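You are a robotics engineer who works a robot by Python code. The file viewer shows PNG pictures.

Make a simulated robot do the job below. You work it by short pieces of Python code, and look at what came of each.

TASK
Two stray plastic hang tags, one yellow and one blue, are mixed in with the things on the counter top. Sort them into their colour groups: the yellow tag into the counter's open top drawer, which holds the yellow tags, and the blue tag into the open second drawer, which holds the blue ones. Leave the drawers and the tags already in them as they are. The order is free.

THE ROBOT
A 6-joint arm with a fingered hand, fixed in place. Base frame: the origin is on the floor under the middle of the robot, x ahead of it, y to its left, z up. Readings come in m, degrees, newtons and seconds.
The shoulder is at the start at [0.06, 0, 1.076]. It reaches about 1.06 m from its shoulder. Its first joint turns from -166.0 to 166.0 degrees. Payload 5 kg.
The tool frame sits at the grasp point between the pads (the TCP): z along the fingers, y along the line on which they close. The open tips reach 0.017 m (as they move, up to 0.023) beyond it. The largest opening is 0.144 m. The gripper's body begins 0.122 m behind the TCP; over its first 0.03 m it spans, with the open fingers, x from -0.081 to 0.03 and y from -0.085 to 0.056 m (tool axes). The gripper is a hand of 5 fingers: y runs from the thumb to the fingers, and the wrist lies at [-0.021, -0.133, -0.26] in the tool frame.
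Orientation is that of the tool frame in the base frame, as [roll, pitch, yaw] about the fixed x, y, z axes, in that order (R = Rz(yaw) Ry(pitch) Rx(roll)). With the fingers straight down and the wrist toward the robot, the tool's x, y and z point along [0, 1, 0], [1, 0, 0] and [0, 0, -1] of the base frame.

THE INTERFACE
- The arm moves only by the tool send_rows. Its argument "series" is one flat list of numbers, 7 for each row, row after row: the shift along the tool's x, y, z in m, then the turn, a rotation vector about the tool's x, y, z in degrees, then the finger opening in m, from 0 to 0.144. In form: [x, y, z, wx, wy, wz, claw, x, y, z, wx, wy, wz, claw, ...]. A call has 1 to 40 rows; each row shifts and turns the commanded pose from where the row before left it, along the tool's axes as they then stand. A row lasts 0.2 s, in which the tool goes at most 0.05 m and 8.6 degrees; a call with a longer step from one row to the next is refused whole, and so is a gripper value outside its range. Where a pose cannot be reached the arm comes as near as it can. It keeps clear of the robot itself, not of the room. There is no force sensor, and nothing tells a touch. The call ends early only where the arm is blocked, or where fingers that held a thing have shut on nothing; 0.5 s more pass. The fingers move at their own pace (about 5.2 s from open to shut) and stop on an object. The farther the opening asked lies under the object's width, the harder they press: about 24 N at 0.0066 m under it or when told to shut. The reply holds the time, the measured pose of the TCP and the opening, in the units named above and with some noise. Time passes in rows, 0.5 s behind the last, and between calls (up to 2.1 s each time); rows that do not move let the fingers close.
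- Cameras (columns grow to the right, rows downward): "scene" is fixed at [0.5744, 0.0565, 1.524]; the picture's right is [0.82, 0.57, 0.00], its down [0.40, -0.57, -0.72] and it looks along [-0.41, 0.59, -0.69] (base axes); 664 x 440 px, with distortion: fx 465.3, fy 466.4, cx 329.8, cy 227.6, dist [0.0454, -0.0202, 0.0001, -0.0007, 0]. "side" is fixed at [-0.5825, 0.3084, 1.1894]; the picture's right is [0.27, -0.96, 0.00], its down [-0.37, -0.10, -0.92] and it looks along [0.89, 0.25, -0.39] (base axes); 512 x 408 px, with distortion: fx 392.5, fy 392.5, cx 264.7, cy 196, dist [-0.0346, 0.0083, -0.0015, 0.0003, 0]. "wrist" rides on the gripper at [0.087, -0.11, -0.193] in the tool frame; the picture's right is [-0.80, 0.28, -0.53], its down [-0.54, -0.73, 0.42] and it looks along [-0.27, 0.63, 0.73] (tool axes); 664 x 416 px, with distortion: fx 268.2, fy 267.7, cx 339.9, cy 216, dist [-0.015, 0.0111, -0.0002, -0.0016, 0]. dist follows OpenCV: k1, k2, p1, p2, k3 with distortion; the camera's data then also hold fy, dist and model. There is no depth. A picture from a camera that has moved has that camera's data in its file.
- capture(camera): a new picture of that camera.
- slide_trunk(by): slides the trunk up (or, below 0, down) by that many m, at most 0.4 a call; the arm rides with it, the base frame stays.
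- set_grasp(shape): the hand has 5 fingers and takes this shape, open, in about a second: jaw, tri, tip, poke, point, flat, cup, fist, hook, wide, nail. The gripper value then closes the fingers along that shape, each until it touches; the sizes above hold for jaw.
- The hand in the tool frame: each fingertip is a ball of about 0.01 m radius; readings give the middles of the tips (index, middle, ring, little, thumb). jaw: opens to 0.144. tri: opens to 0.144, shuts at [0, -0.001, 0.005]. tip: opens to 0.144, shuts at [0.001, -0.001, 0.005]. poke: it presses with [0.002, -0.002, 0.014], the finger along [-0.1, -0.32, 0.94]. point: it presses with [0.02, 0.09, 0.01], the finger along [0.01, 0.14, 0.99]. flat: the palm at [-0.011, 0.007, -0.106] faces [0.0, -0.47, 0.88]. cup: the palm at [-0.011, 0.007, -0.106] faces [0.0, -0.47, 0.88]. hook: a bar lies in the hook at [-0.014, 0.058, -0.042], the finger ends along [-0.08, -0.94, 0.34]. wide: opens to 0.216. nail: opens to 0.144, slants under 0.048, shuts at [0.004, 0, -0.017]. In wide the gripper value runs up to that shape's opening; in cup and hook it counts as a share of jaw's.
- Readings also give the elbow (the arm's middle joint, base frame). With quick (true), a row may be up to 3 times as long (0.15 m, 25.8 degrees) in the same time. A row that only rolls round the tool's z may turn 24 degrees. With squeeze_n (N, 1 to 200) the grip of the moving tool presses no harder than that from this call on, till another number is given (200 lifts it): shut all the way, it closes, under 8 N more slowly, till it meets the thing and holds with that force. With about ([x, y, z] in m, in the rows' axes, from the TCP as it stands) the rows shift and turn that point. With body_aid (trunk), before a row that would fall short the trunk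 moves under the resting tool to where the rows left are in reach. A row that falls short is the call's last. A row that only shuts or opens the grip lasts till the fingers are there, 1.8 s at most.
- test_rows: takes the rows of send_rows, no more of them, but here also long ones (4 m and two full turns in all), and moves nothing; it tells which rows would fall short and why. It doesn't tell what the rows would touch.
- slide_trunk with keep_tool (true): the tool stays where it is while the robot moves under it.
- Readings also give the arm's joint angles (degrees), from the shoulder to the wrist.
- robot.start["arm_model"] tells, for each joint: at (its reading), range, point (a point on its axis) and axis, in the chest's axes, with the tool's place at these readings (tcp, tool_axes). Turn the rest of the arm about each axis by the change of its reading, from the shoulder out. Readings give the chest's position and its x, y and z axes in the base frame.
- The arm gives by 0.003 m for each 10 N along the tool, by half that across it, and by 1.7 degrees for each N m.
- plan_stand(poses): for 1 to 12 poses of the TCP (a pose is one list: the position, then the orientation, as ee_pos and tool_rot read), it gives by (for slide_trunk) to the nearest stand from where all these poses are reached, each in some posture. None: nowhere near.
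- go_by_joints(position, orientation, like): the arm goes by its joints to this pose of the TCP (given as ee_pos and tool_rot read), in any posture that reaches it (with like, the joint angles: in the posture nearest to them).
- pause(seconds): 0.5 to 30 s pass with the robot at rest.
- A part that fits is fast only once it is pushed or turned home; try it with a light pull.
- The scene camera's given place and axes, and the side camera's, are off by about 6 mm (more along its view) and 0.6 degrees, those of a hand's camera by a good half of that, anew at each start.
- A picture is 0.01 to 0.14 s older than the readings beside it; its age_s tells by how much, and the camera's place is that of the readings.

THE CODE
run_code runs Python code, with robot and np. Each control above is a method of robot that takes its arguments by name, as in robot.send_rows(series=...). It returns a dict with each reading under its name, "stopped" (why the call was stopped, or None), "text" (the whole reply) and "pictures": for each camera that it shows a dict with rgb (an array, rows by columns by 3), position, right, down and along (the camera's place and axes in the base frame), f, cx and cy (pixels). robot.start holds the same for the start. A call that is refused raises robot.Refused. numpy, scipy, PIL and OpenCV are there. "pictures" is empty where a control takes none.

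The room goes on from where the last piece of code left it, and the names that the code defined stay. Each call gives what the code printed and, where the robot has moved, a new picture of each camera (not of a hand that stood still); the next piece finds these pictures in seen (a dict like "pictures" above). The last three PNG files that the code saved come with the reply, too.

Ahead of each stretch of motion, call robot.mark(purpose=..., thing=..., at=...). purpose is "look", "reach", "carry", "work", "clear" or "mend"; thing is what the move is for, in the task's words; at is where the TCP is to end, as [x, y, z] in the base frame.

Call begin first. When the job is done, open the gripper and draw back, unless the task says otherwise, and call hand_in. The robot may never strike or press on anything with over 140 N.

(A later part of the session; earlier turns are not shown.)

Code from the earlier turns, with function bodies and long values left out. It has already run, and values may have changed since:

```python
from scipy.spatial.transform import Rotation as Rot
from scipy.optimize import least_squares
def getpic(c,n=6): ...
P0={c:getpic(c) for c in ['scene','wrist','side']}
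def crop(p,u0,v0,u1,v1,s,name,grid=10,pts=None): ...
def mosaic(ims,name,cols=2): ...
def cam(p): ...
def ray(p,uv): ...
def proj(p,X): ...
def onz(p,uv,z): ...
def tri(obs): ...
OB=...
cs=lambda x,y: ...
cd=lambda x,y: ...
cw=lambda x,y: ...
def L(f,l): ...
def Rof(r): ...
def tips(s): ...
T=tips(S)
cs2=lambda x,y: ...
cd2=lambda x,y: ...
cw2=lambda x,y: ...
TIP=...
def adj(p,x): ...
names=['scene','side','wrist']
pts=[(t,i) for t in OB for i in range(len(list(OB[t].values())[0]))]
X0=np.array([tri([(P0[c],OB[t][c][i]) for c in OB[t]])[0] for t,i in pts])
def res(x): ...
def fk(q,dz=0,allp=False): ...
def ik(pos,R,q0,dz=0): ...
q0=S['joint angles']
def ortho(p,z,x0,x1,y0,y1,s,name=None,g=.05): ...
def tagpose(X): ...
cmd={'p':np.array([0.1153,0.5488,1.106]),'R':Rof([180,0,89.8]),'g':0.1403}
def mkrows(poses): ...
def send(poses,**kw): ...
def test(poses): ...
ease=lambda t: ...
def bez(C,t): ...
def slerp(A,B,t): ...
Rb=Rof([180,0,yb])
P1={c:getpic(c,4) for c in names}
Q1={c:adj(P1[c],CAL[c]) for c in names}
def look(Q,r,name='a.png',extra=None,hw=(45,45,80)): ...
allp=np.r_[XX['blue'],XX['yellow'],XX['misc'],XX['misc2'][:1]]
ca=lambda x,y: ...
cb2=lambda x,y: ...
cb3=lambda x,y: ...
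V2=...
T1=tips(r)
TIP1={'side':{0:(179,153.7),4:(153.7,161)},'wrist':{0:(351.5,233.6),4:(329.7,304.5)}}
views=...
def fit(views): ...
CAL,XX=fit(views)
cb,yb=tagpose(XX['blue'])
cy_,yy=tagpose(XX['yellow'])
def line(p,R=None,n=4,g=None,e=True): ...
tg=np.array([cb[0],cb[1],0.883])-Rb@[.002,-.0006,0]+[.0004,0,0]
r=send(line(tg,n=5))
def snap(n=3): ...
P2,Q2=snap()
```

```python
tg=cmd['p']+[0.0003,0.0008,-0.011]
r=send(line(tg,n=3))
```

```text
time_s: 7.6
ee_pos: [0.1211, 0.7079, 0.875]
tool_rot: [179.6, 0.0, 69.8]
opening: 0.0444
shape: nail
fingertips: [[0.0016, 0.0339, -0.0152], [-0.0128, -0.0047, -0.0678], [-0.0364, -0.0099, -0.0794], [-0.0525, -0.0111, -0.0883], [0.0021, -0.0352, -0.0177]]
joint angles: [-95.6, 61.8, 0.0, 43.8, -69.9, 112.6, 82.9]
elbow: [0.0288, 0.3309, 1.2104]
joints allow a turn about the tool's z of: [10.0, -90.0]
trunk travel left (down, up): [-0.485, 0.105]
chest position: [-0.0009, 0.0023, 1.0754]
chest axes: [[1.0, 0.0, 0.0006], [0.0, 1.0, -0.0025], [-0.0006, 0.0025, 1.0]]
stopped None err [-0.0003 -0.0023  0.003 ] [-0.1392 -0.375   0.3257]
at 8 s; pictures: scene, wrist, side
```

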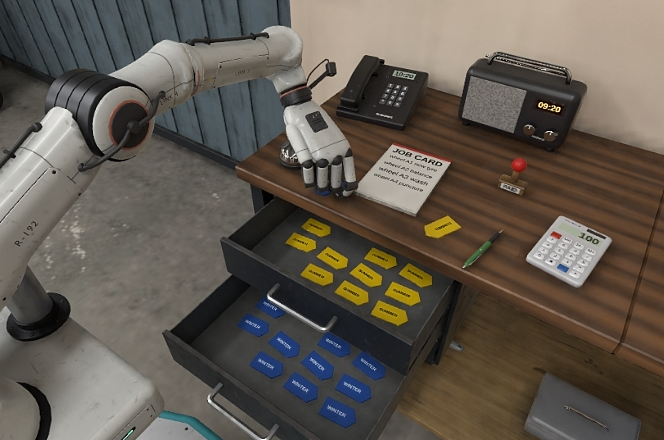

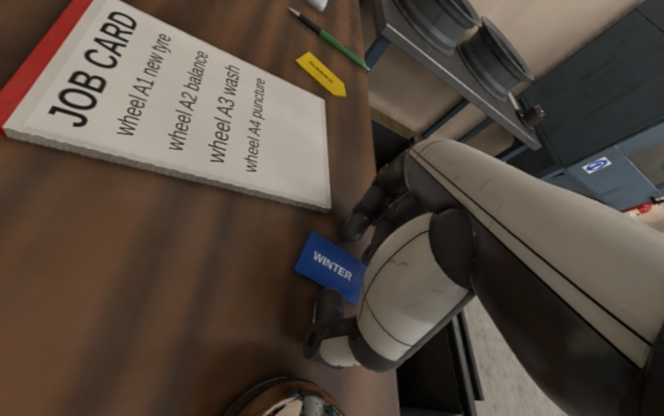

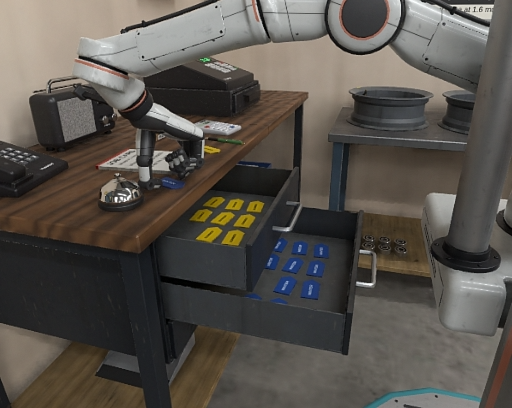

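```python
r=send([(cmd['p'],cmd['R'],0.0)],squeeze_n=5)
P3,Q3=snap();look(Q3,r,extra=XX['blue'],hw=(35,35,64))
```

```text
time_s: 8.9
ee_pos: [0.1208, 0.7081, 0.8746]
tool_rot: [179.6, 0.0, 69.8]
opening: 0.0332
shape: nail
fingertips: [[0.0023, 0.0253, -0.0162], [-0.0118, -0.0055, -0.0727], [-0.0352, -0.0107, -0.0836], [-0.051, -0.0109, -0.0931], [0.0034, -0.0293, -0.0181]]
joint angles: [-95.6, 61.8, 0.0, 43.8, -70.0, 112.6, 82.9]
elbow: [0.0282, 0.3297, 1.2084]
joints allow a turn about the tool's z of: [10.0, -90.0]
trunk travel left (down, up): [-0.485, 0.105]
chest position: [-0.0008, 0.0023, 1.0753]
chest axes: [[1.0, 0.0, 0.0005], [0.0, 1.0, -0.0025], [-0.0005, 0.0025, 1.0]]
stopped None err [-0.0006 -0.0021  0.0026] [-0.1392 -0.375   0.3257]
at 9 s; pictures: scene, wrist, side, a.png
```

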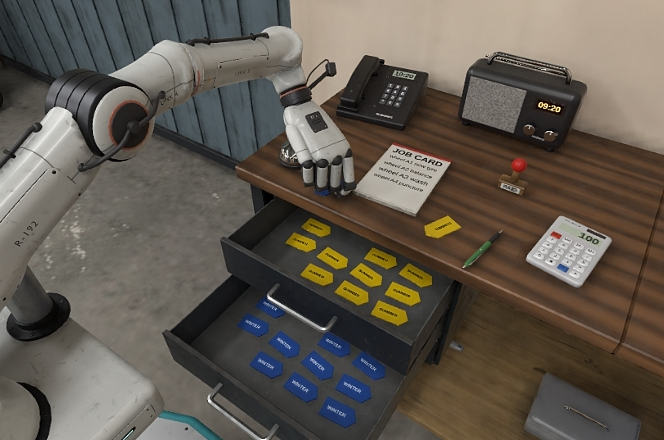

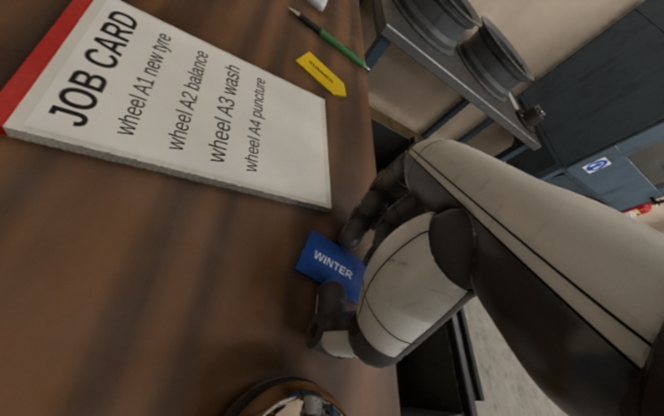

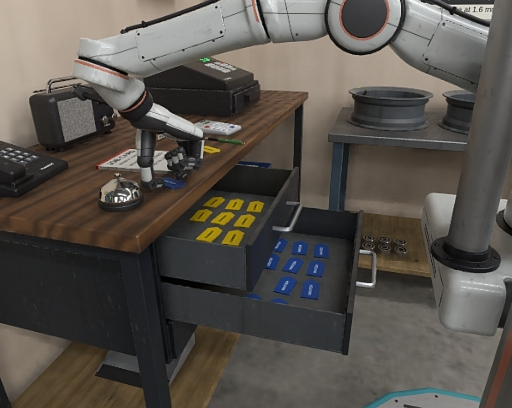

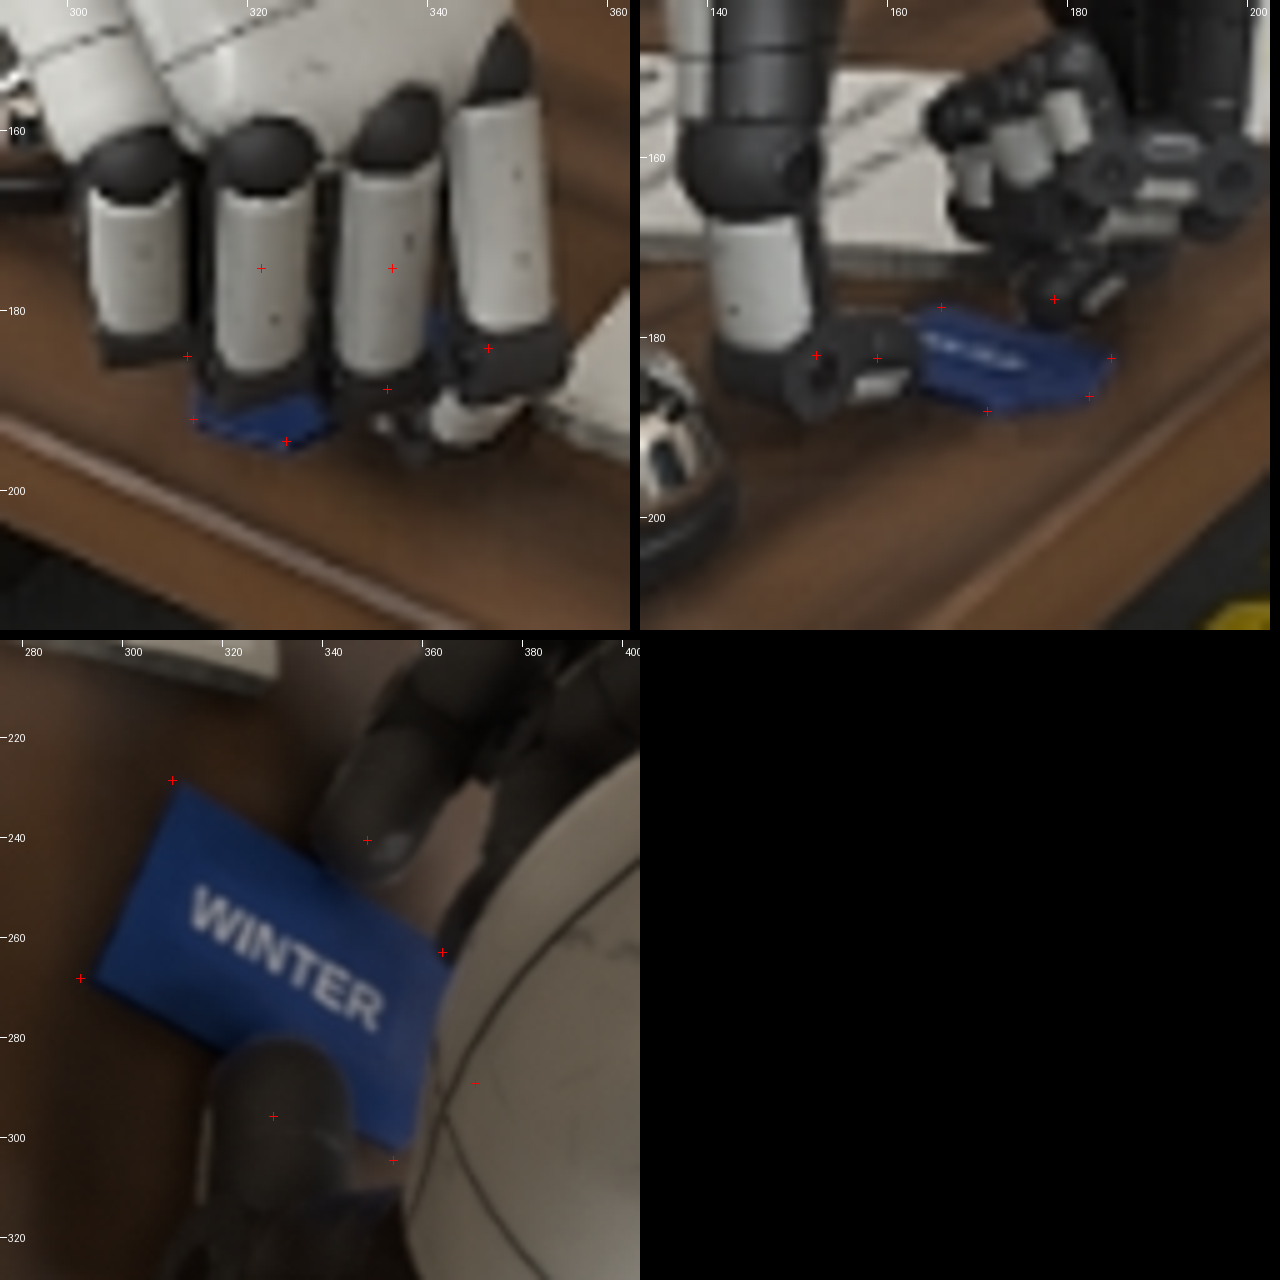

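```python
tg=cmd['p']+[0,0,0.04]
robot.mark(purpose='carry',thing='blue tag',at=[float(v) for v in tg])
r=send(line(tg,n=5,e=False))
P4,Q4=snap();r4=r;look(Q4,r,extra=XX['blue'],hw=(35,35,64))
```

```text
time_s: 10.4
ee_pos: [0.1199, 0.7091, 0.9122]
tool_rot: [179.7, 0.1, 69.8]
opening: 0.0322
shape: nail
fingertips: [[0.0028, 0.0264, -0.0151], [-0.012, -0.0038, -0.0812], [-0.0367, -0.0071, -0.0914], [-0.0525, -0.0089, -0.0987], [0.0034, -0.0293, -0.0181]]
joint angles: [-95.5, 60.1, 0.0, 41.5, -72.6, 117.5, 78.0]
elbow: [0.0273, 0.3292, 1.2179]
joints allow a turn about the tool's z of: [10.0, -90.0]
trunk travel left (down, up): [-0.485, 0.105]
chest position: [-0.0009, 0.0025, 1.0752]
chest axes: [[1.0, 0.0, 0.0005], [0.0, 1.0, -0.0027], [-0.0005, 0.0027, 1.0]]
stopped None err [-0.0015 -0.0011  0.0002] [-0.1981 -0.2465  0.3259]
at 10 s; pictures: scene, wrist, side, a.png
```

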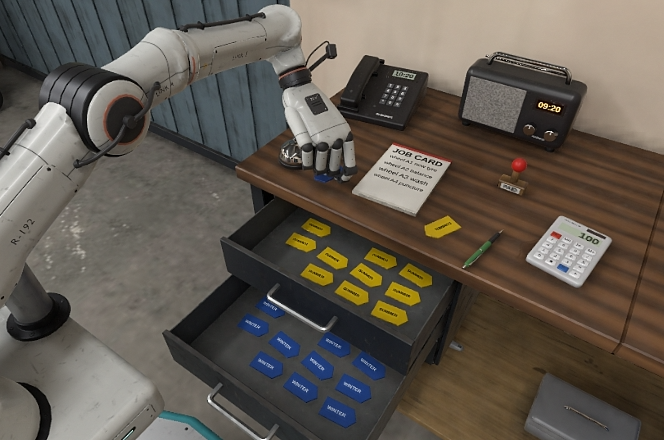

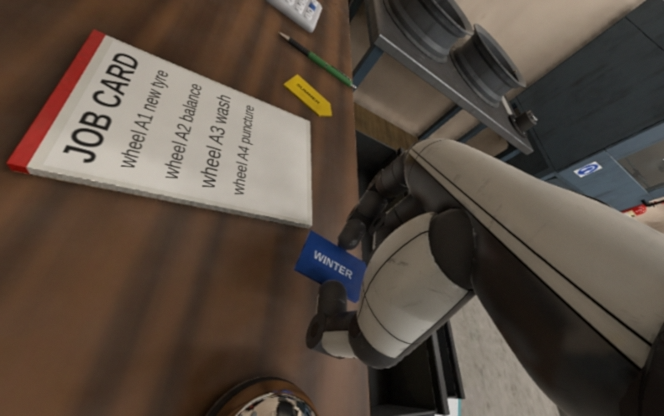

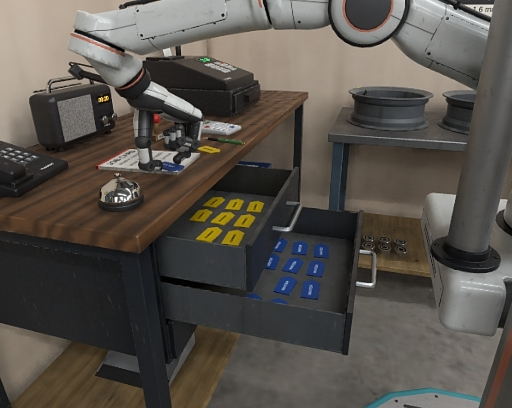

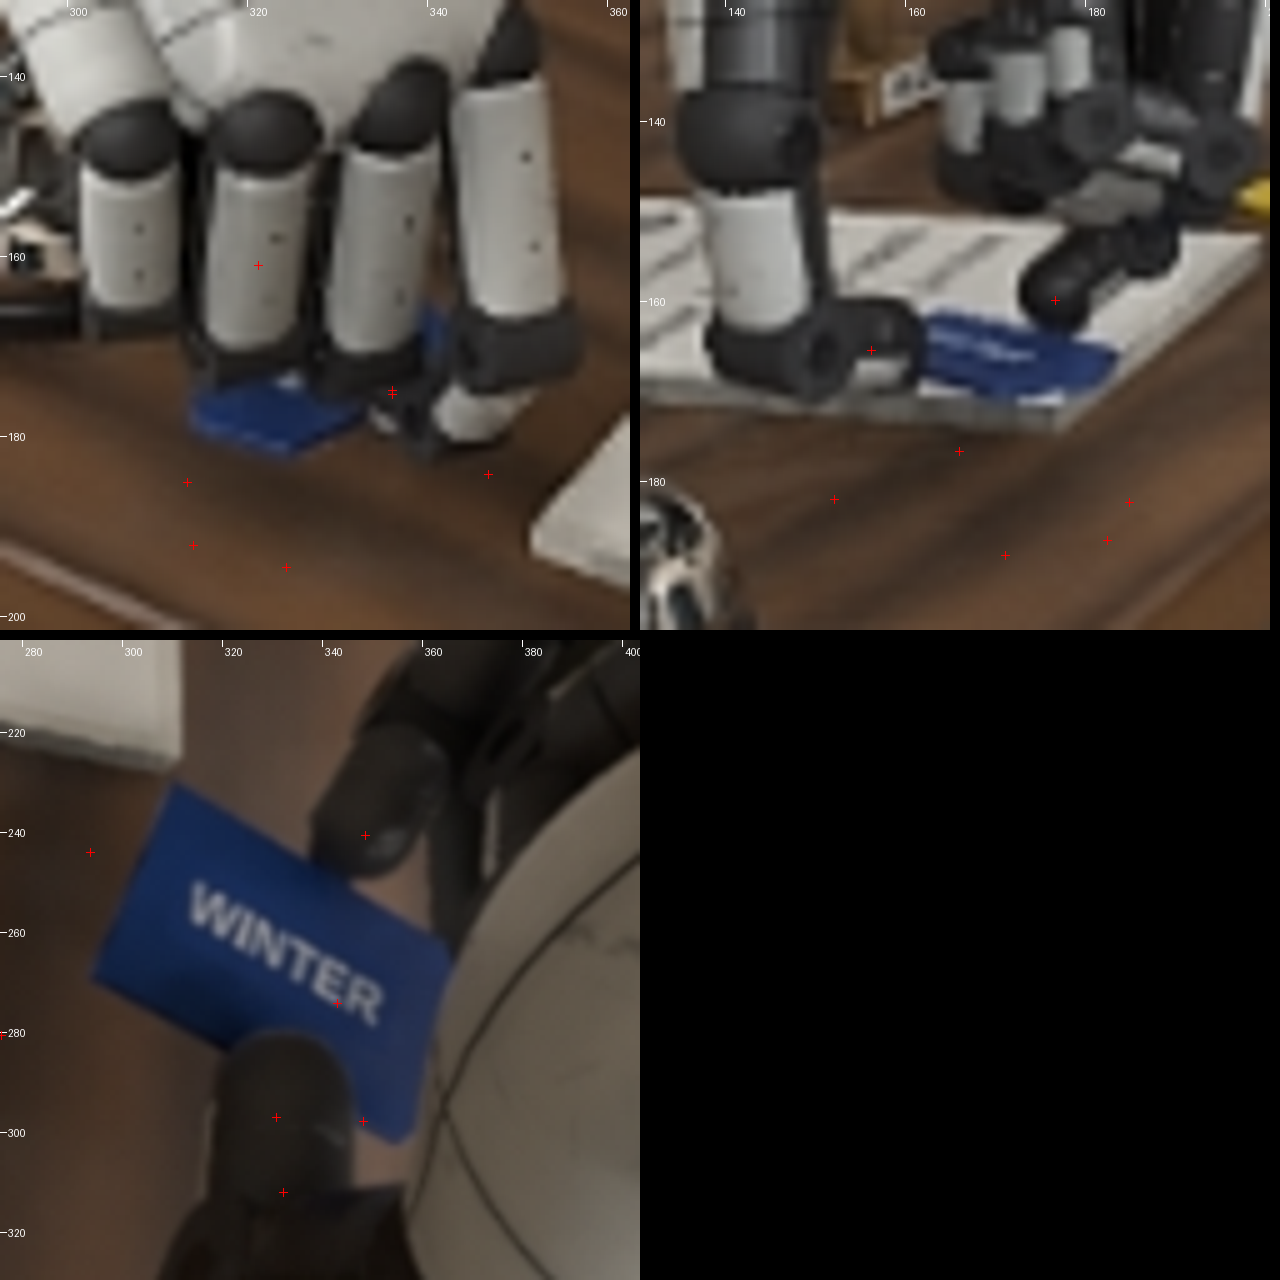

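```python
Q0={c:adj(P0[c],CAL[c]) for c in names}
HS=np.array([[.003,-.029,-.018,.011],[.003,-.054,-.020,.013],[.006,-.06,-.06,.015],[.005,-.058,-.09,.02],[0,-.055,-.12,.024],
[.003,.026,-.015,.01],[.004,.043,-.024,.011],[.007,.06,-.045,.013],[.013,.04,-.095,.015],
[-.015,.042,-.046,.013],[-.04,.035,-.052,.012],[-.064,.024,-.062,.012],[-.057,.0,-.072,.011],[-.052,-.009,-.095,.01],
[-.012,.038,-.097,.015],[-.037,.03,-.102,.015],[-.062,.02,-.105,.015],[-.06,-.005,-.125,.02],[-.055,-.035,-.15,.022],[-.02,-.01,-.135,.03],[-.02,-.075,-.185,.045],[.087,-.11,-.193,.025],[-.021,-.133,-.26,.06]])
from PIL import ImageDraw
def overlay(q,pos,R,box,s):
    im=crop(q,*box,s,None,20);d=ImageDraw.Draw(im);C=pos+HS[:,:3]@R.T
    for (u,v),c,rad in zip(proj(q,C),C,HS[:,3]):
        k=rad*q['f']/((c-q['position'])@q['along'])*s;x=(u-box[0]+.5)*s;y=(v-box[1]+.5)*s
        d.ellipse([x-k,y-k,x+k,y+k],outline='red')
    return im
mosaic([overlay(Q4['scene'],r4['ee_pos'],Rof(r4['tool_rot']),(250,10,380,200),5),overlay(Q4['side'],r4['ee_pos'],Rof(r4['tool_rot']),(60,10,220,200),5)],'a.png')
mosaic([ortho(Q4['scene'],.6253,-.03,.25,.29,.5,.0004,g=.02),ortho(Q4['scene'],.7371,-.03,.25,.48,.69,.0004,g=.02)],'b.png')
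print(XX['B1'],XX['Y1'])
print('handle',tri([(Q0['scene'],cs(477,462)),(Q0['side'],cd(742,397))]),tri([(Q0['scene'],cs(698,598)),(Q0['side'],cd(802,268))]))
print('side wall tops',tri([(Q0['scene'],cs(313,232)),(Q0['side'],cd(527,488))]),tri([(Q0['scene'],cs(80,603)),(Q0['side'],cd(1018,822))]))
print('floor edge',onz(Q0['scene'],cs(160,665),.623),onz(Q0['scene'],cs(400,428),.623),onz(Q0['scene'],cs(405,282),.734),onz(Q0['scene'],cs(590,112),.734))
print('counter edge',onz(Q0['scene'],cs(450,15),.88),onz(Q0['scene'],cs(1200,338),.88))
```

```text
[[0.1387 0.4189 0.6252]
 [0.1407 0.3808 0.6253]
 [0.201  0.3827 0.6253]
 [0.213  0.4035 0.6253]
 [0.1989 0.4215 0.6252]] [[0.1388 0.6074 0.7371]
 [0.141  0.5672 0.7372]
 [0.2012 0.5707 0.7372]
 [0.2136 0.5917 0.7372]
 [0.199  0.6105 0.7371]]
handle (array([0.1521, 0.4551, 0.7897]), [array([-0.2,  0.2]), array([-0.2, -0.1])]) (array([0.2881, 0.4528, 0.7912]), [array([ 0.3, -0.5]), array([0.3, 0.2])])
side wall tops (array([0.0016, 0.5044, 0.8233]), [array([-0.4,  0.6]), array([-0.7, -0.5])]) (array([-0.0021,  0.3164,  0.7124]), [array([ 0.2, -0.2]), array([0.3, 0.1])])
floor edge [0.0011 0.342  0.623 ] [-0.0011  0.541   0.623 ] [0.0001 0.5641 0.734 ] [-0.0019  0.744   0.734 ]
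counter edge [-0.0079  0.6369  0.88  ] [0.4335 0.649  0.88  ]
at 10 s; pictures: a.png, b.png
```

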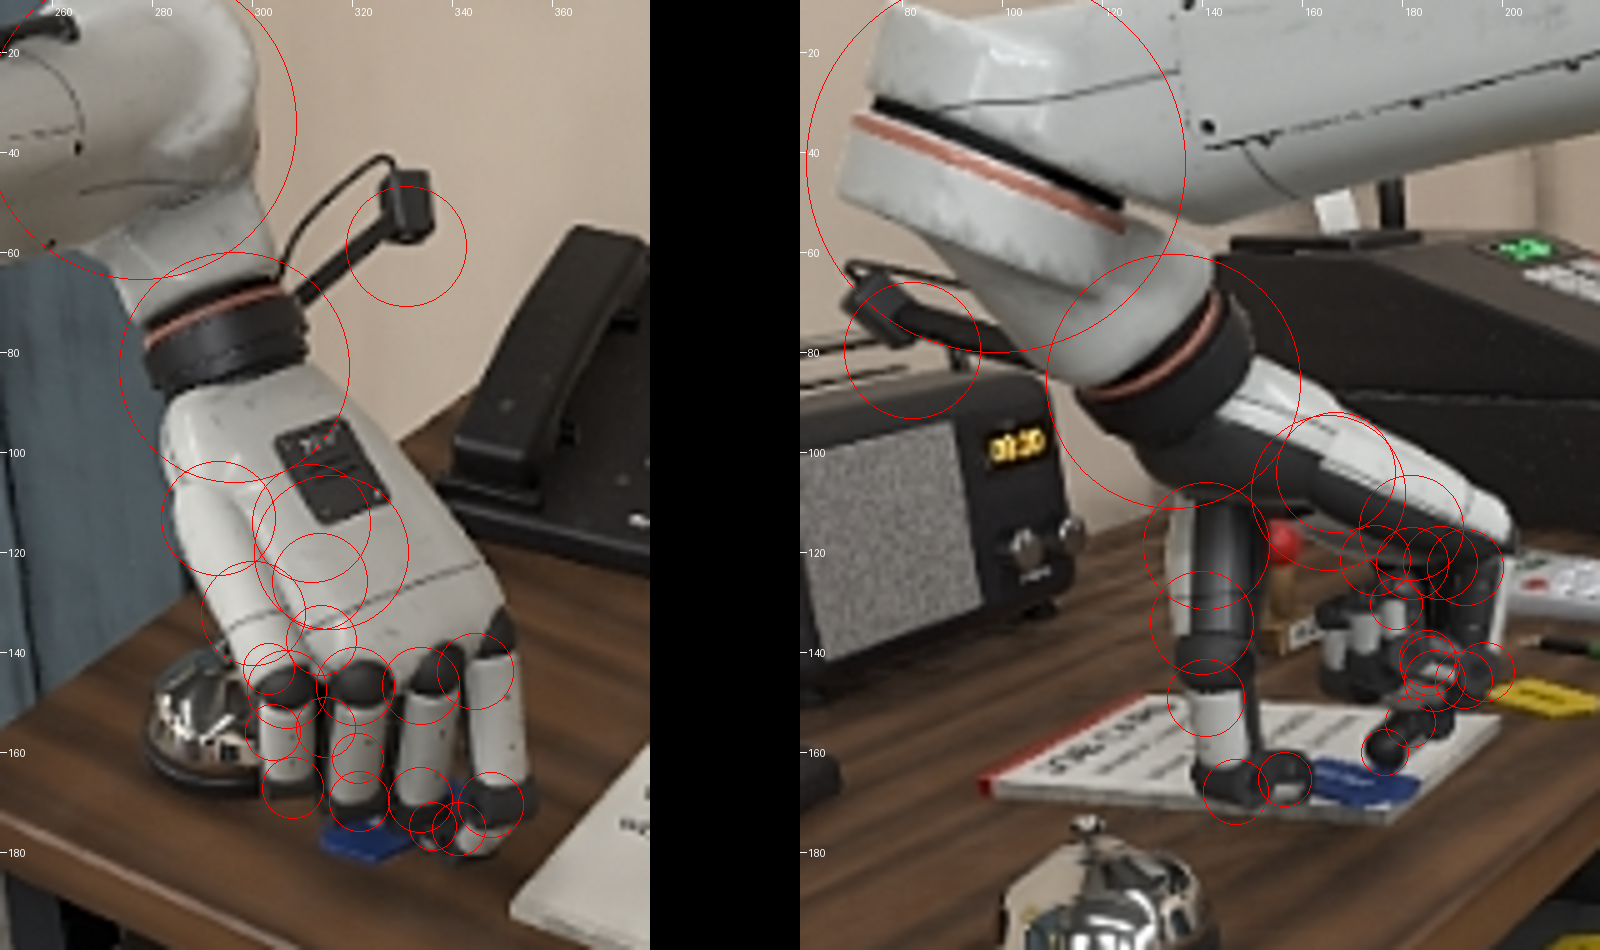

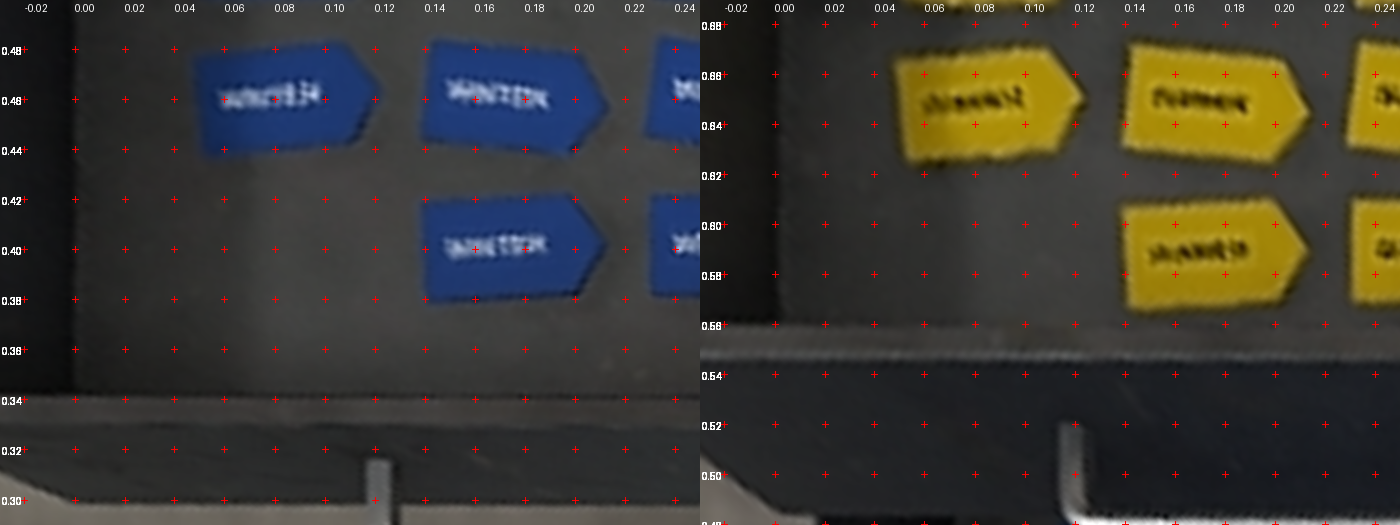

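```python
HO=HS.copy();HO[:2,1]-=.007;HO[2,1]-=.004;HO[5:8,1]+=.008;HO[8:17,1]+=.005;HO[9:13,0]-=.002
BOX={'counter':([-.105,.647,.845],[1.5,1.2,.88]),'tfront':([-.005,.488,.729],[.446,.502,.832]),'tside':([-.003,.5,.73],[.002,.9,.824]),'tsideR':([.438,.5,.73],[.443,.9,.824]),
'handle':([.144,.447,.783],[.297,.49,.797]),'sfront':([-.006,.300,.618],[.446,.315,.722]),'sside':([-.004,.31,.62],[.002,.9,.713]),'bell':([-.045,.705,.88],[.048,.797,.945]),'leg':([-.085,.665,0],[-.04,.71,.85])}
def clear(pos,R,H=HO):
    C=pos+H[:,:3]@R.T;out={}
    for k,(a,b) in BOX.items():
        d=np.linalg.norm(np.maximum(np.maximum(np.array(a)-C,C-np.array(b)),0),axis=1)-H[:,3];out[k]=(round(float(d.min()),3),int(d.argmin()))
    return out
TAGT=np.array([[.037,-.021],[.037,.019],[-.023,.019],[-.037,-.001],[-.023,-.021],[.037,0]])
def tagclear(pos,R,dy):
    Pn=np.r_[np.c_[TAGT,np.zeros(6),np.zeros(6)],HO[[0,1,5]]];C=pos+Pn[:,:3]@R.T;m=1
    for a,b in [([.05,.438+dy],[.122,.48+dy]),([.138,.379+dy],[.21,.422+dy])]:
        m=min(m,(np.linalg.norm(np.maximum(np.maximum(np.array(a)-C[:,:2],C[:,:2]-np.array(b)),0),axis=1)-Pn[:,3]).min())
    return m
for nm,z,dy in [('sec',.618,0),('top',.73,.187)]:
  for yw in [90,100,110,120,135,150,165,180]:
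    R=Rof([180,0,yw]);best=(-1,)
    for X in np.arange(.06,.115,.003):
        for Y in np.arange(.36,.42,.003)+dy:
            m=min(min(min(v[0] for v in clear(np.array([X,Y,z+h]),R).values()) for h in [0,.03,.06,.09,.12]),tagclear(np.array([X,Y,z]),R,dy)+.003)
            if m>best[0]: best=(m,X,Y)
    p=np.array([best[1],best[2],z])
    print(nm,yw,np.round(best,3),round(tagclear(p,R,dy),3),{k:v for k,v in clear(p,R).items() if v[0]<.03},[ (ik(p,R,q0,dz)[0].round(0)[[3,4,5,6]].tolist()) for dz in (0,-.08)])
```

```text
sec 90 [0.    0.081 0.393] 0.008 {'tfront': (0.0, 21), 'tside': (0.008, 21), 'sfront': (0.0, 11), 'sside': (0.0, 2)} [[123.0, -76.0, 46.0, 156.0], [129.0, -69.0, 51.0, 144.0]]
sec 100 [0.006 0.087 0.393] 0.005 {'tfront': (0.017, 21), 'tside': (0.027, 21), 'sfront': (0.006, 11), 'sside': (0.006, 2)} [[127.0, -89.0, 44.0, 161.0], [133.0, -80.0, 47.0, 147.0]]
sec 110 [0.007 0.087 0.39 ] 0.007 {'sfront': (0.007, 17), 'sside': (0.008, 2)} [[131.0, -103.0, 43.0, 166.0], [137.0, -91.0, 44.0, 151.0]]
sec 120 [0.007 0.084 0.387] 0.009 {'sfront': (0.007, 17), 'sside': (0.009, 2)} [[135.0, -118.0, 43.0, 171.0], [141.0, -105.0, 41.0, 156.0]]
sec 135 [0.011 0.078 0.387] 0.011 {'sfront': (0.013, 4), 'sside': (0.011, 3)} [[138.0, -137.0, 46.0, 172.0], [145.0, -127.0, 40.0, 162.0]]
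sec 150 [0.007 0.063 0.393] 0.004 {'sfront': (0.01, 3), 'sside': (0.008, 3)} [[140.0, -157.0, 49.0, 172.0], [147.0, -147.0, 40.0, 165.0]]
sec 165 [0.003 0.06  0.393] 0.001 {'sfront': (0.003, 2), 'sside': (0.018, 3)} [[141.0, -164.0, 47.0, 165.0], [147.0, -164.0, 37.0, 165.0]]
sec 180 [0.001 0.06  0.396] -0.002 {'sfront': (0.002, 2)} [[142.0, 10.0, -53.0, 13.0], [147.0, 4.0, -38.0, 11.0]]
top 90 [0.005 0.087 0.586] 0.002 {'counter': (0.018, 21), 'tfront': (0.006, 11), 'tside': (0.006, 2), 'handle': (0.029, 11), 'bell': (0.007, 21)} [[94.0, -63.0, 66.0, 114.0], [95.0, -62.0, 73.0, 106.0]]
top 100 [0.006 0.087 0.58 ] 0.005 {'counter': (0.018, 21), 'tfront': (0.006, 11), 'tside': (0.006, 2), 'handle': (0.023, 11)} [[100.0, -68.0, 58.0, 115.0], [102.0, -65.0, 64.0, 106.0]]
top 110 [0.009 0.09  0.577] 0.007 {'counter': (0.025, 21), 'tfront': (0.009, 17), 'tside': (0.011, 2), 'handle': (0.023, 11)} [[106.0, -73.0, 50.0, 116.0], [107.0, -68.0, 56.0, 105.0]]
top 120 [0.009 0.087 0.577] 0.006 {'counter': (0.026, 8), 'tfront': (0.011, 17), 'tside': (0.012, 2)} [[110.0, -80.0, 43.0, 117.0], [111.0, -72.0, 48.0, 103.0]]
top 135 [0.01  0.078 0.571] 0.014 {'counter': (0.025, 8), 'tfront': (0.011, 4), 'tside': (0.011, 3)} [[116.0, -93.0, 33.0, 122.0], [118.0, -78.0, 36.0, 103.0]]
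top 150 [0.001 0.06  0.571] 0.013 {'counter': (0.021, 8), 'tfront': (0.001, 3), 'tside': (0.005, 3)} [[119.0, -111.0, 25.0, 130.0], [121.0, -86.0, 24.0, 103.0]]
top 165 [-0.006  0.06   0.571] 0.01 {'counter': (0.02, 8), 'tfront': (-0.006, 2), 'tside': (0.018, 3)} [[121.0, -142.0, 17.0, 148.0], [123.0, -101.0, 12.0, 108.0]]
top 180 [-0.008  0.06   0.574] 0.007 {'counter': (0.019, 8), 'tfront': (-0.007, 2)} [[121.0, -5.0, -14.0, 9.0], [122.0, -36.0, -3.0, 36.0]]
at 10 s; pictures: none, as the robot has not moved
```

```python
def Rlean(yw,a): return Rof([180,0,yw])@Rot.from_rotvec([0,np.radians(a),0]).as_matrix()
for a in [0,-3,-5]:
  for yw in [108,114]:
    R=Rlean(yw,a);p=np.array([.09,.386,.619])
    print(a,yw,(R@[0,0,-.1]).round(3),round(tagclear(p,R,0),3),{k:v for k,v in clear(p,R).items() if v[0]<.035},ik(p,R,q0)[0].round(0))
def curve(C,R1,n,g,rfrac=(0,1),eas=ease):
    ts=np.linspace(0,1,400);Pn=np.array([bez(C,t) for t in ts]);s=np.r_[0,np.cumsum(np.linalg.norm(np.diff(Pn,axis=0),axis=1))];out=[]
    for k in range(1,n+1):
        t=np.interp(eas(k/n)*s[-1],s,ts);f=ease(np.clip((k/n-rfrac[0])/(rfrac[1]-rfrac[0]),0,1))
        out.append((bez(C,t),slerp(cmd['R'],R1,f),g))
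    return out
def show(path):
    q=np.array(r['joint angles'])
    for p,R,g in path:
        c=clear(p,R);k=min(c,key=lambda k:c[k][0]);q,e=ik(p,R,q);print(p.round(3),k,c[k],q.round(0),round(e,3))
Rp=Rlean(112,-4);pp=np.array([.09,.386,.62]);above=np.array([.091,.390,.70])
path=curve([cmd['p'],[.12,.62,.94],[.092,.385,.96],[.091,.385,.92],above],Rp,21,0.0,(0,.8))
show(path);test(path+[(above+(pp-above)*k/3,Rp,0.) for k in (1,2,3)])
```

```text
0 108 [-0.  -0.   0.1] 0.007 {'sfront': (0.005, 16), 'sside': (0.01, 2)} [-105.   47.    0.  131. -101.   43.  166.]
0 114 [-0.  -0.   0.1] 0.008 {'sfront': (0.006, 17), 'sside': (0.012, 2)} [-105.   47.    0.  133. -110.   43.  169.]
-3 108 [-0.002  0.005  0.1  ] 0.007 {'tfront': (0.034, 21), 'sfront': (0.008, 11), 'sside': (0.009, 2)} [-106.   47.    0.  129.  -95.   43.  158.]
-3 114 [-0.002  0.005  0.1  ] 0.008 {'sfront': (0.012, 12), 'sside': (0.011, 2)} [-105.   47.    0.  131. -104.   43.  161.]
-5 108 [-0.003  0.008  0.1  ] 0.007 {'tfront': (0.031, 21), 'sfront': (0.011, 11), 'sside': (0.009, 2)} [-106.   47.    0.  128.  -91.   44.  153.]
-5 114 [-0.004  0.008  0.1  ] 0.009 {'sfront': (0.014, 12), 'sside': (0.01, 3)} [-105.   47.    0.  130.  -99.   43.  156.]
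[0.121 0.707 0.913] bell (0.004, 1) [-96.  60.   0.  41. -73. 117.  78.] 0.0
[0.121 0.698 0.916] bell (0.003, 1) [-96.  57.   0.  47. -71. 114.  80.] 0.0
[0.12  0.683 0.919] bell (0.002, 1) [-96.  52.   0.  55. -69. 109.  83.] 0.0
[0.119 0.663 0.923] bell (0.014, 1) [-96.  47.   0.  64. -67. 104.  85.] 0.0
[0.118 0.639 0.927] bell (0.038, 1) [-97.  41.   0.  73. -65.  99.  88.] 0.0
[0.115 0.612 0.931] counter (0.061, 1) [-97.  35.   0.  82. -64.  94.  89.] 0.0
[0.113 0.581 0.934] counter (0.08, 1) [-98.  29.   0.  90. -64.  89.  91.] 0.0
[0.109 0.548 0.935] counter (0.108, 1) [-99.  24.   0.  99. -63.  85.  92.] 0.0
[0.106 0.513 0.934] tfront (0.109, 5) [-100.   18.    0.  108.  -63.   81.   93.] 0.0
[0.102 0.478 0.929] tfront (0.102, 5) [-101.   12.    0.  116.  -63.   77.   95.] 0.0
[0.098 0.444 0.917] tfront (0.096, 5) [-103.    8.    0.  123.  -64.   72.   97.] 0.0
[0.095 0.416 0.895] tfront (0.088, 5) [-104.    6.    0.  130.  -64.   67.  101.] 0.0
[0.093 0.4   0.864] tfront (0.077, 6) [-105.    7.    0.  134.  -66.   62.  106.] 0.0
[0.092 0.393 0.832] handle (0.056, 6) [-105.   10.    0.  137.  -69.   57.  112.] 0.0
[0.091 0.39  0.801] handle (0.033, 6) [-105.   15.    0.  138.  -73.   52.  119.] 0.0
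[0.091 0.389 0.773] handle (0.018, 7) [-105.   19.    0.  138.  -77.   49.  125.] 0.0
[0.091 0.389 0.748] handle (0.01, 7) [-105.   23.    0.  137.  -80.   47.  131.] 0.0
[0.091 0.389 0.728] handle (0.012, 7) [-105.   27.    0.  137.  -83.   46.  135.] 0.0
[0.091 0.39  0.713] handle (0.016, 8) [-105.   30.    0.  136.  -85.   45.  139.] 0.0
[0.091 0.39  0.703] handle (0.014, 8) [-105.   32.    0.  135.  -87.   45.  141.] 0.0
[0.091 0.39  0.7  ] handle (0.014, 8) [-105.   32.    0.  135.  -87.   45.  141.] 0.0
max step 0.036154217658178354 3.8078772448783127 24
would fall short: row 15, 16, 17, 18, 19, 20, 22, 23, 24 (row 15: the arm would meet the robot's body; short by 0.01 m and 1.0 degrees; another posture of the arm reaches the last pose; with body_aid the robot looks for a place from which the rows are in reach)
fingertips at the last pose, as now bent (base frame): [[0.113, 0.398, 0.635], [0.09, 0.377, 0.702], [0.096, 0.355, 0.714], [0.1, 0.34, 0.722], [0.062, 0.378, 0.638]]
at 10 s; pictures: scene, wrist, side
```

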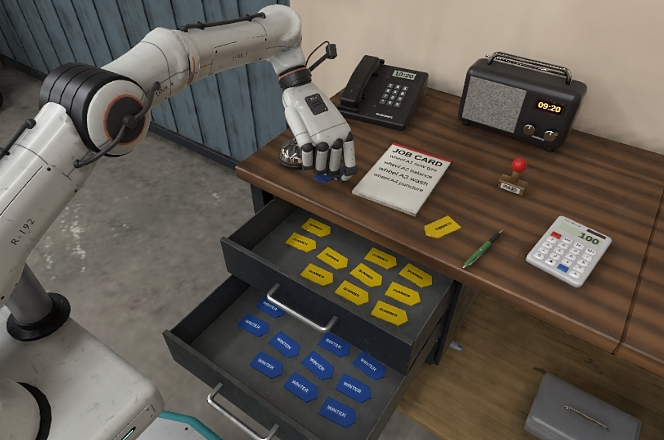

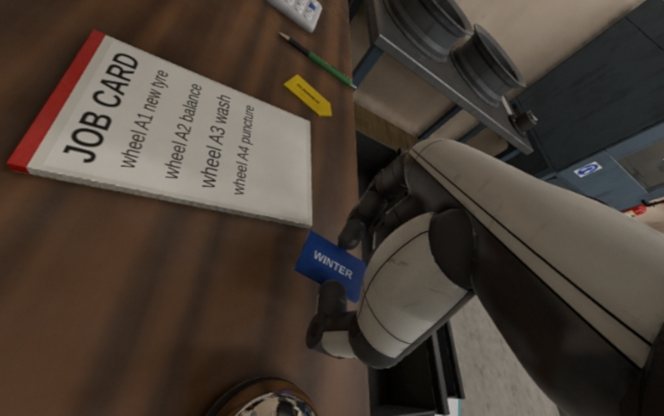

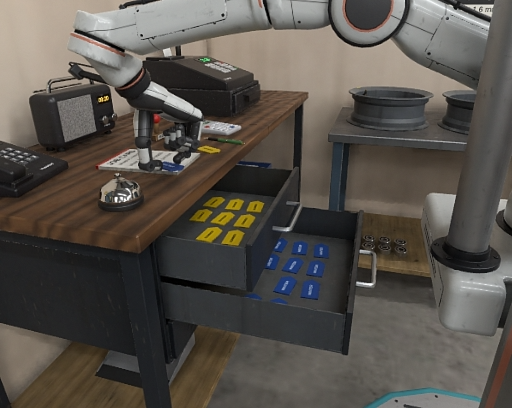

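```python
print('pole',tri([(Q0['scene'],(37,313)),(Q0['side'],(466,252))]))
q=np.array(r['joint angles'])
for p,R,g in path[10:]+[(above+(pp-above)*k/3,Rp,0.) for k in (1,2,3)]:
    q,e=ik(p,R,q);print(q.round(1))
def tst(poses):
    rows=mkrows(poses);return robot.test_rows(series=[float(v) for v in rows.ravel()])['text'].split('\n')[0]
for yw,a,X,Y in [(112,-4,.095,.388),(112,-4,.10,.388),(120,-4,.088,.386),(125,-5,.086,.386),(130,-5,.083,.386),(135,-5,.08,.386)]:
    R=Rlean(yw,a);p=np.array([X,Y,.62]);ab=np.array([X,Y,.70])
    pa=curve([cmd['p'],[.125,.62,.95],[X,Y,.96],[X,Y,.92],ab],R,21,0.0,(0,.7))+[(ab+(p-ab)*k/3,R,0.) for k in (1,2,3)]
    print(yw,a,X,Y,ik(p,R,q0)[0].round(1),tst(pa))
```

```text
pole (array([-0.064 ,  0.1578,  0.9044]), [array([-0.5,  0.2]), array([-0.5, -0.1])])
[-102.7    8.1    0.   123.3  -63.5   72.4   97.2]
[-103.9    6.1    0.   129.9  -64.3   67.5  101. ]
[-104.7    7.2    0.   134.3  -66.1   61.9  106.3]
[-105.1   10.4    0.   136.8  -69.    56.6  112.5]
[-105.2   14.7    0.   137.8  -72.8   52.4  118.9]
[-105.2   19.2    0.   137.9  -76.8   49.3  125.2]
[-105.2   23.5    0.   137.4  -80.3   47.4  130.8]
[-105.2   27.1    0.   136.6  -83.1   46.2  135.4]
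[-105.1   29.9    0.   135.9  -85.3   45.4  138.7]
[-105.1   31.7    0.   135.4  -86.7   45.   140.7]
[-105.1   32.3    0.   135.2  -87.2   44.9  141.4]
[-105.2   37.2    0.   133.8  -91.2   44.   147.1]
[-105.4   42.     0.   132.1  -95.    43.5  152.4]
[-105.5   46.8    0.   130.1  -98.5   43.3  157.1]
112 -4 0.095 0.388 [-104.6   46.9    0.   130.   -99.2   43.2  157. ] would fall short: row 16, 17, 18, 19, 20, 21, 22, 23, 24 (row 16: the arm would meet the robot's body; short by 0.028 m and 0.0 degrees; another posture of the arm reaches the last pose; with body_aid the robot looks for a place from which the rows are in reach)
112 -4 0.1 0.388 [-103.8   46.8    0.   130.2 -100.2   43.2  157.3] every row is in reach
120 -4 0.088 0.386 [-105.1   46.4    0.   132.8 -109.7   43.1  160.9] would fall short: row 16, 17, 18, 19, 20, 21, 22, 23, 24 (row 16: the arm would meet the robot's body; short by 0.021 m and 0.0 degrees; another posture of the arm reaches the last pose; with body_aid the robot looks for a place from which the rows are in reach)
125 -5 0.086 0.386 [-105.1   46.3    0.   133.7 -114.6   43.3  160.5] would fall short: row 16, 17, 18, 19, 20, 22, 23, 24 (row 16: the arm would meet the robot's body; short by 0.017 m and 0.0 degrees; another posture of the arm reaches the last pose; with body_aid the robot looks for a place from which the rows are in reach)
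130 -5 0.083 0.386 [-104.8   46.1    0.   135.2 -121.6   43.9  162.4] would fall short: row 16, 17, 18, 19, 20, 21, 22, 23, 24 (row 16: the arm would meet the robot's body; short by 0.01 m and 0.0 degrees; another posture of the arm reaches the last pose; with body_aid the robot looks for a place from which the rows are in reach)
135 -5 0.08 0.386 [-104.4   46.     0.   136.6 -128.7   44.7  164. ] would fall short: row 17, 18, 19, 20, 21, 22, 23, 24 (row 17: the arm would meet the robot's body; short by 0.025 m and 0.0 degrees; another posture of the arm reaches the last pose; with body_aid the robot looks for a place from which the rows are in reach)
at 10 s; pictures: scene, wrist, side
```

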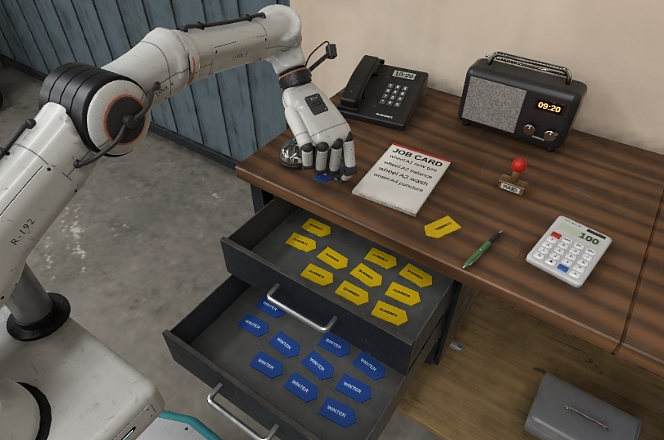

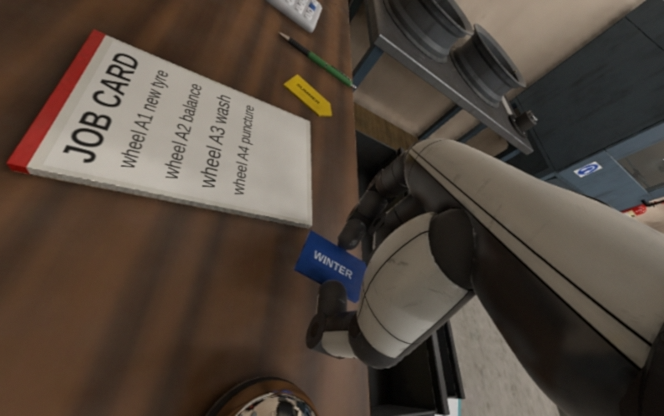

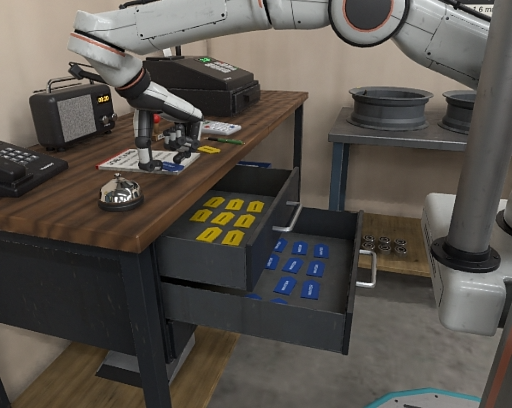

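```python
def Rl2(yw,lx,ly): return Rot.from_rotvec(np.radians([-ly,lx,0])).as_matrix()@Rof([180,0,yw])
Rp=Rl2(112,2.5,4);pp=np.array([.089,.386,.621]);above=np.array([.089,.381,.69])
path=curve([cmd['p'],[.135,.62,.95],[.095,.38,.96],[.089,.375,.92],above],Rp,21,0.0,(0,.7))
fin=[(above+(pp-above)*k/4,Rp,0.) for k in (1,2,3,4)]
show(path+fin);print(ik(pp,Rp,q0)[0],tagclear(pp,Rp,0),clear(pp,Rp));print(tst(path+fin))
```

```text
[0.122 0.707 0.913] bell (0.005, 1) [-95.  60.   0.  41. -72. 117.  78.] 0.0
[0.123 0.698 0.917] bell (0.005, 1) [-96.  56.   0.  48. -70. 113.  80.] 0.0
[0.124 0.683 0.921] bell (0.005, 1) [-96.  51.   0.  56. -68. 108.  83.] 0.0
[0.124 0.662 0.926] bell (0.018, 1) [-96.  45.   0.  65. -66. 102.  85.] 0.0
[0.123 0.637 0.931] bell (0.044, 1) [-96.  39.   0.  75. -64.  96.  86.] 0.0
[0.122 0.609 0.935] counter (0.069, 1) [-96.  33.   0.  84. -63.  90.  88.] 0.0
[0.119 0.577 0.938] counter (0.089, 5) [-97.  27.   0.  93. -62.  85.  88.] 0.0
[0.116 0.542 0.939] counter (0.113, 5) [-97.  20.   0. 102. -61.  80.  89.] 0.0
[0.111 0.506 0.937] tfront (0.11, 5) [-98.  14.   0. 111. -60.  75.  90.] 0.0
[0.106 0.47  0.931] tfront (0.102, 5) [-99.   9.   0. 119. -60.  70.  91.] 0.0
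[0.101 0.436 0.917] tfront (0.095, 5) [-100.    4.    0.  127.  -60.   66.   93.] 0.0
[0.096 0.408 0.892] tfront (0.088, 5) [-101.    3.    0.  133.  -61.   61.   97.] 0.0
[0.093 0.392 0.86 ] tfront (0.077, 6) [-102.    4.    0.  137.  -63.   55.  103.] 0.0
[0.091 0.384 0.827] handle (0.053, 6) [-102.    8.    0.  140.  -66.   50.  110.] 0.0
[0.09  0.381 0.795] handle (0.035, 6) [-103.   13.    0.  140.  -71.   46.  118.] 0.0
[0.089 0.38  0.765] handle (0.02, 7) [-103.   18.    0.  140.  -75.   44.  126.] 0.0
[0.089 0.38  0.74 ] handle (0.019, 7) [-103.   23.    0.  139.  -79.   42.  132.] 0.0
[0.089 0.38  0.719] handle (0.022, 8) [-103.   26.    0.  138.  -83.   41.  138.] 0.0
[0.089 0.381 0.703] handle (0.019, 8) [-103.   29.    0.  138.  -86.   40.  141.] 0.0
[0.089 0.381 0.693] sside (0.018, 1) [-103.   31.    0.  137.  -88.   39.  144.] 0.0
[0.089 0.381 0.69 ] sside (0.017, 1) [-103.   32.    0.  137.  -89.   39.  145.] 0.0
[0.089 0.382 0.673] sfront (0.013, 11) [-103.   35.    0.  136.  -92.   39.  149.] 0.0
[0.089 0.384 0.656] sfront (0.011, 11) [-103.   39.    0.  134.  -94.   39.  152.] 0.0
[0.089 0.385 0.638] sfront (0.011, 12) [-103.   42.    0.  133.  -97.   38.  155.] 0.0
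[0.089 0.386 0.621] sfront (0.012, 12) [-103.   45.    0.  131. -100.   38.  158.] 0.0
[-102.5976   45.0921    0.      131.3005  -99.689    38.4458  158.4878] 0.007998354252111284 {'counter': (0.185, 21), 'tfront': (0.034, 21), 'tside': (0.045, 21), 'tsideR': (0.292, 7), 'handle': (0.062, 8), 'sfront': (0.012, 12), 'sside': (0.013, 2), 'bell': (0.248, 21), 'leg': (0.201, 21)}
every row is in reach
at 10 s; pictures: scene, wrist, side
```

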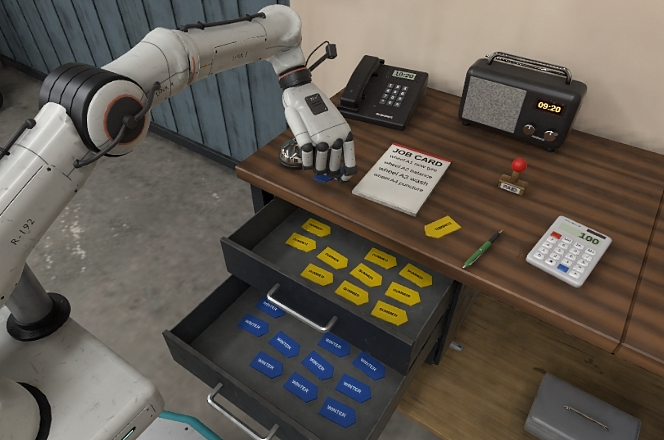

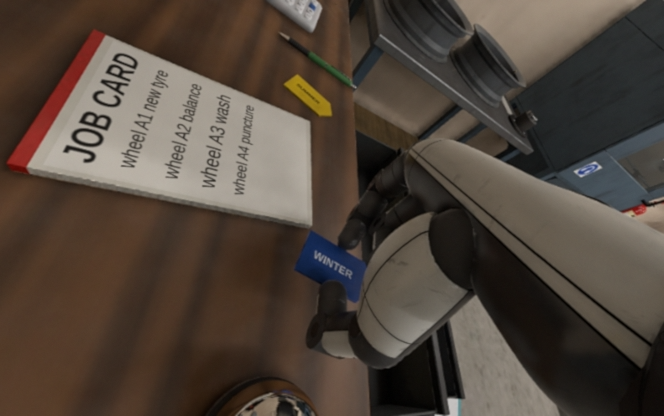

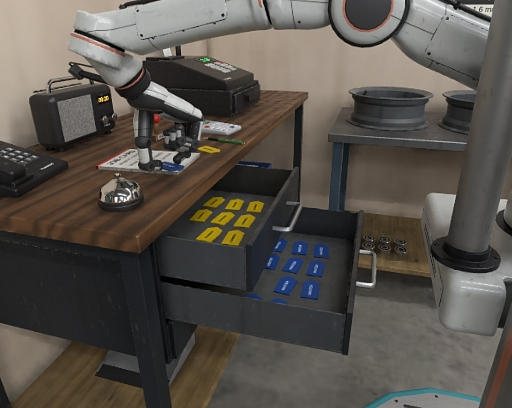

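```python
robot.mark(purpose='carry',thing='blue tag',at=[float(v) for v in pp])
r=send(path)
P5,Q5=snap();r5=r
def both(Q,r,h=(90,80),name='a.png'):
    ims=[]
    for c,hh in zip(['scene','side'],h):
        u,v=proj(Q[c],np.array(r['ee_pos'])+[0,0,.06])[0].astype(int)
        ims.append(overlay(Q[c],r['ee_pos'],Rof(r['tool_rot']),(u-hh,v-hh,u+hh,v+hh),4))
    mosaic(ims,name)
both(Q5,r)
crop(Q5['wrist'],150,60,450,416,3,'b.png',20,proj(Q5['wrist'],np.r_[XX['B1'],XX['B2'],XX['B3']]))
```

```text
time_s: 15.0
ee_pos: [0.0901, 0.379, 0.6914]
tool_rot: [-176.2, 2.7, 111.9]
opening: 0.0188
shape: nail
fingertips: [[0.0039, 0.0191, -0.0147], [-0.0117, -0.0045, -0.0672], [-0.0362, -0.0095, -0.0786], [-0.0516, -0.0123, -0.0881], [0.0026, -0.021, -0.0186]]
joint angles: [-102.8, 31.7, 0.0, 137.5, -89.0, 39.5, 145.5]
elbow: [0.011, 0.2142, 1.3559]
joints allow a turn about the tool's z of: [150.0, -30.0]
trunk travel left (down, up): [-0.485, 0.105]
chest position: [-0.0005, 0.0012, 1.0752]
chest axes: [[1.0, 0.0, 0.0006], [0.0, 1.0, -0.0016], [-0.0006, 0.0016, 1.0]]
stopped in row 21: the held thing left the tool; the commanded pose is now the measured one
stopped stopped in row 21: the held thing left the tool; the commanded pose is now the measured one err [ 0.0011 -0.002   0.0014] [ 0.0723  0.0083 -0.1915]
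at 15 s; pictures: scene, wrist, side, a.png, b.png
```

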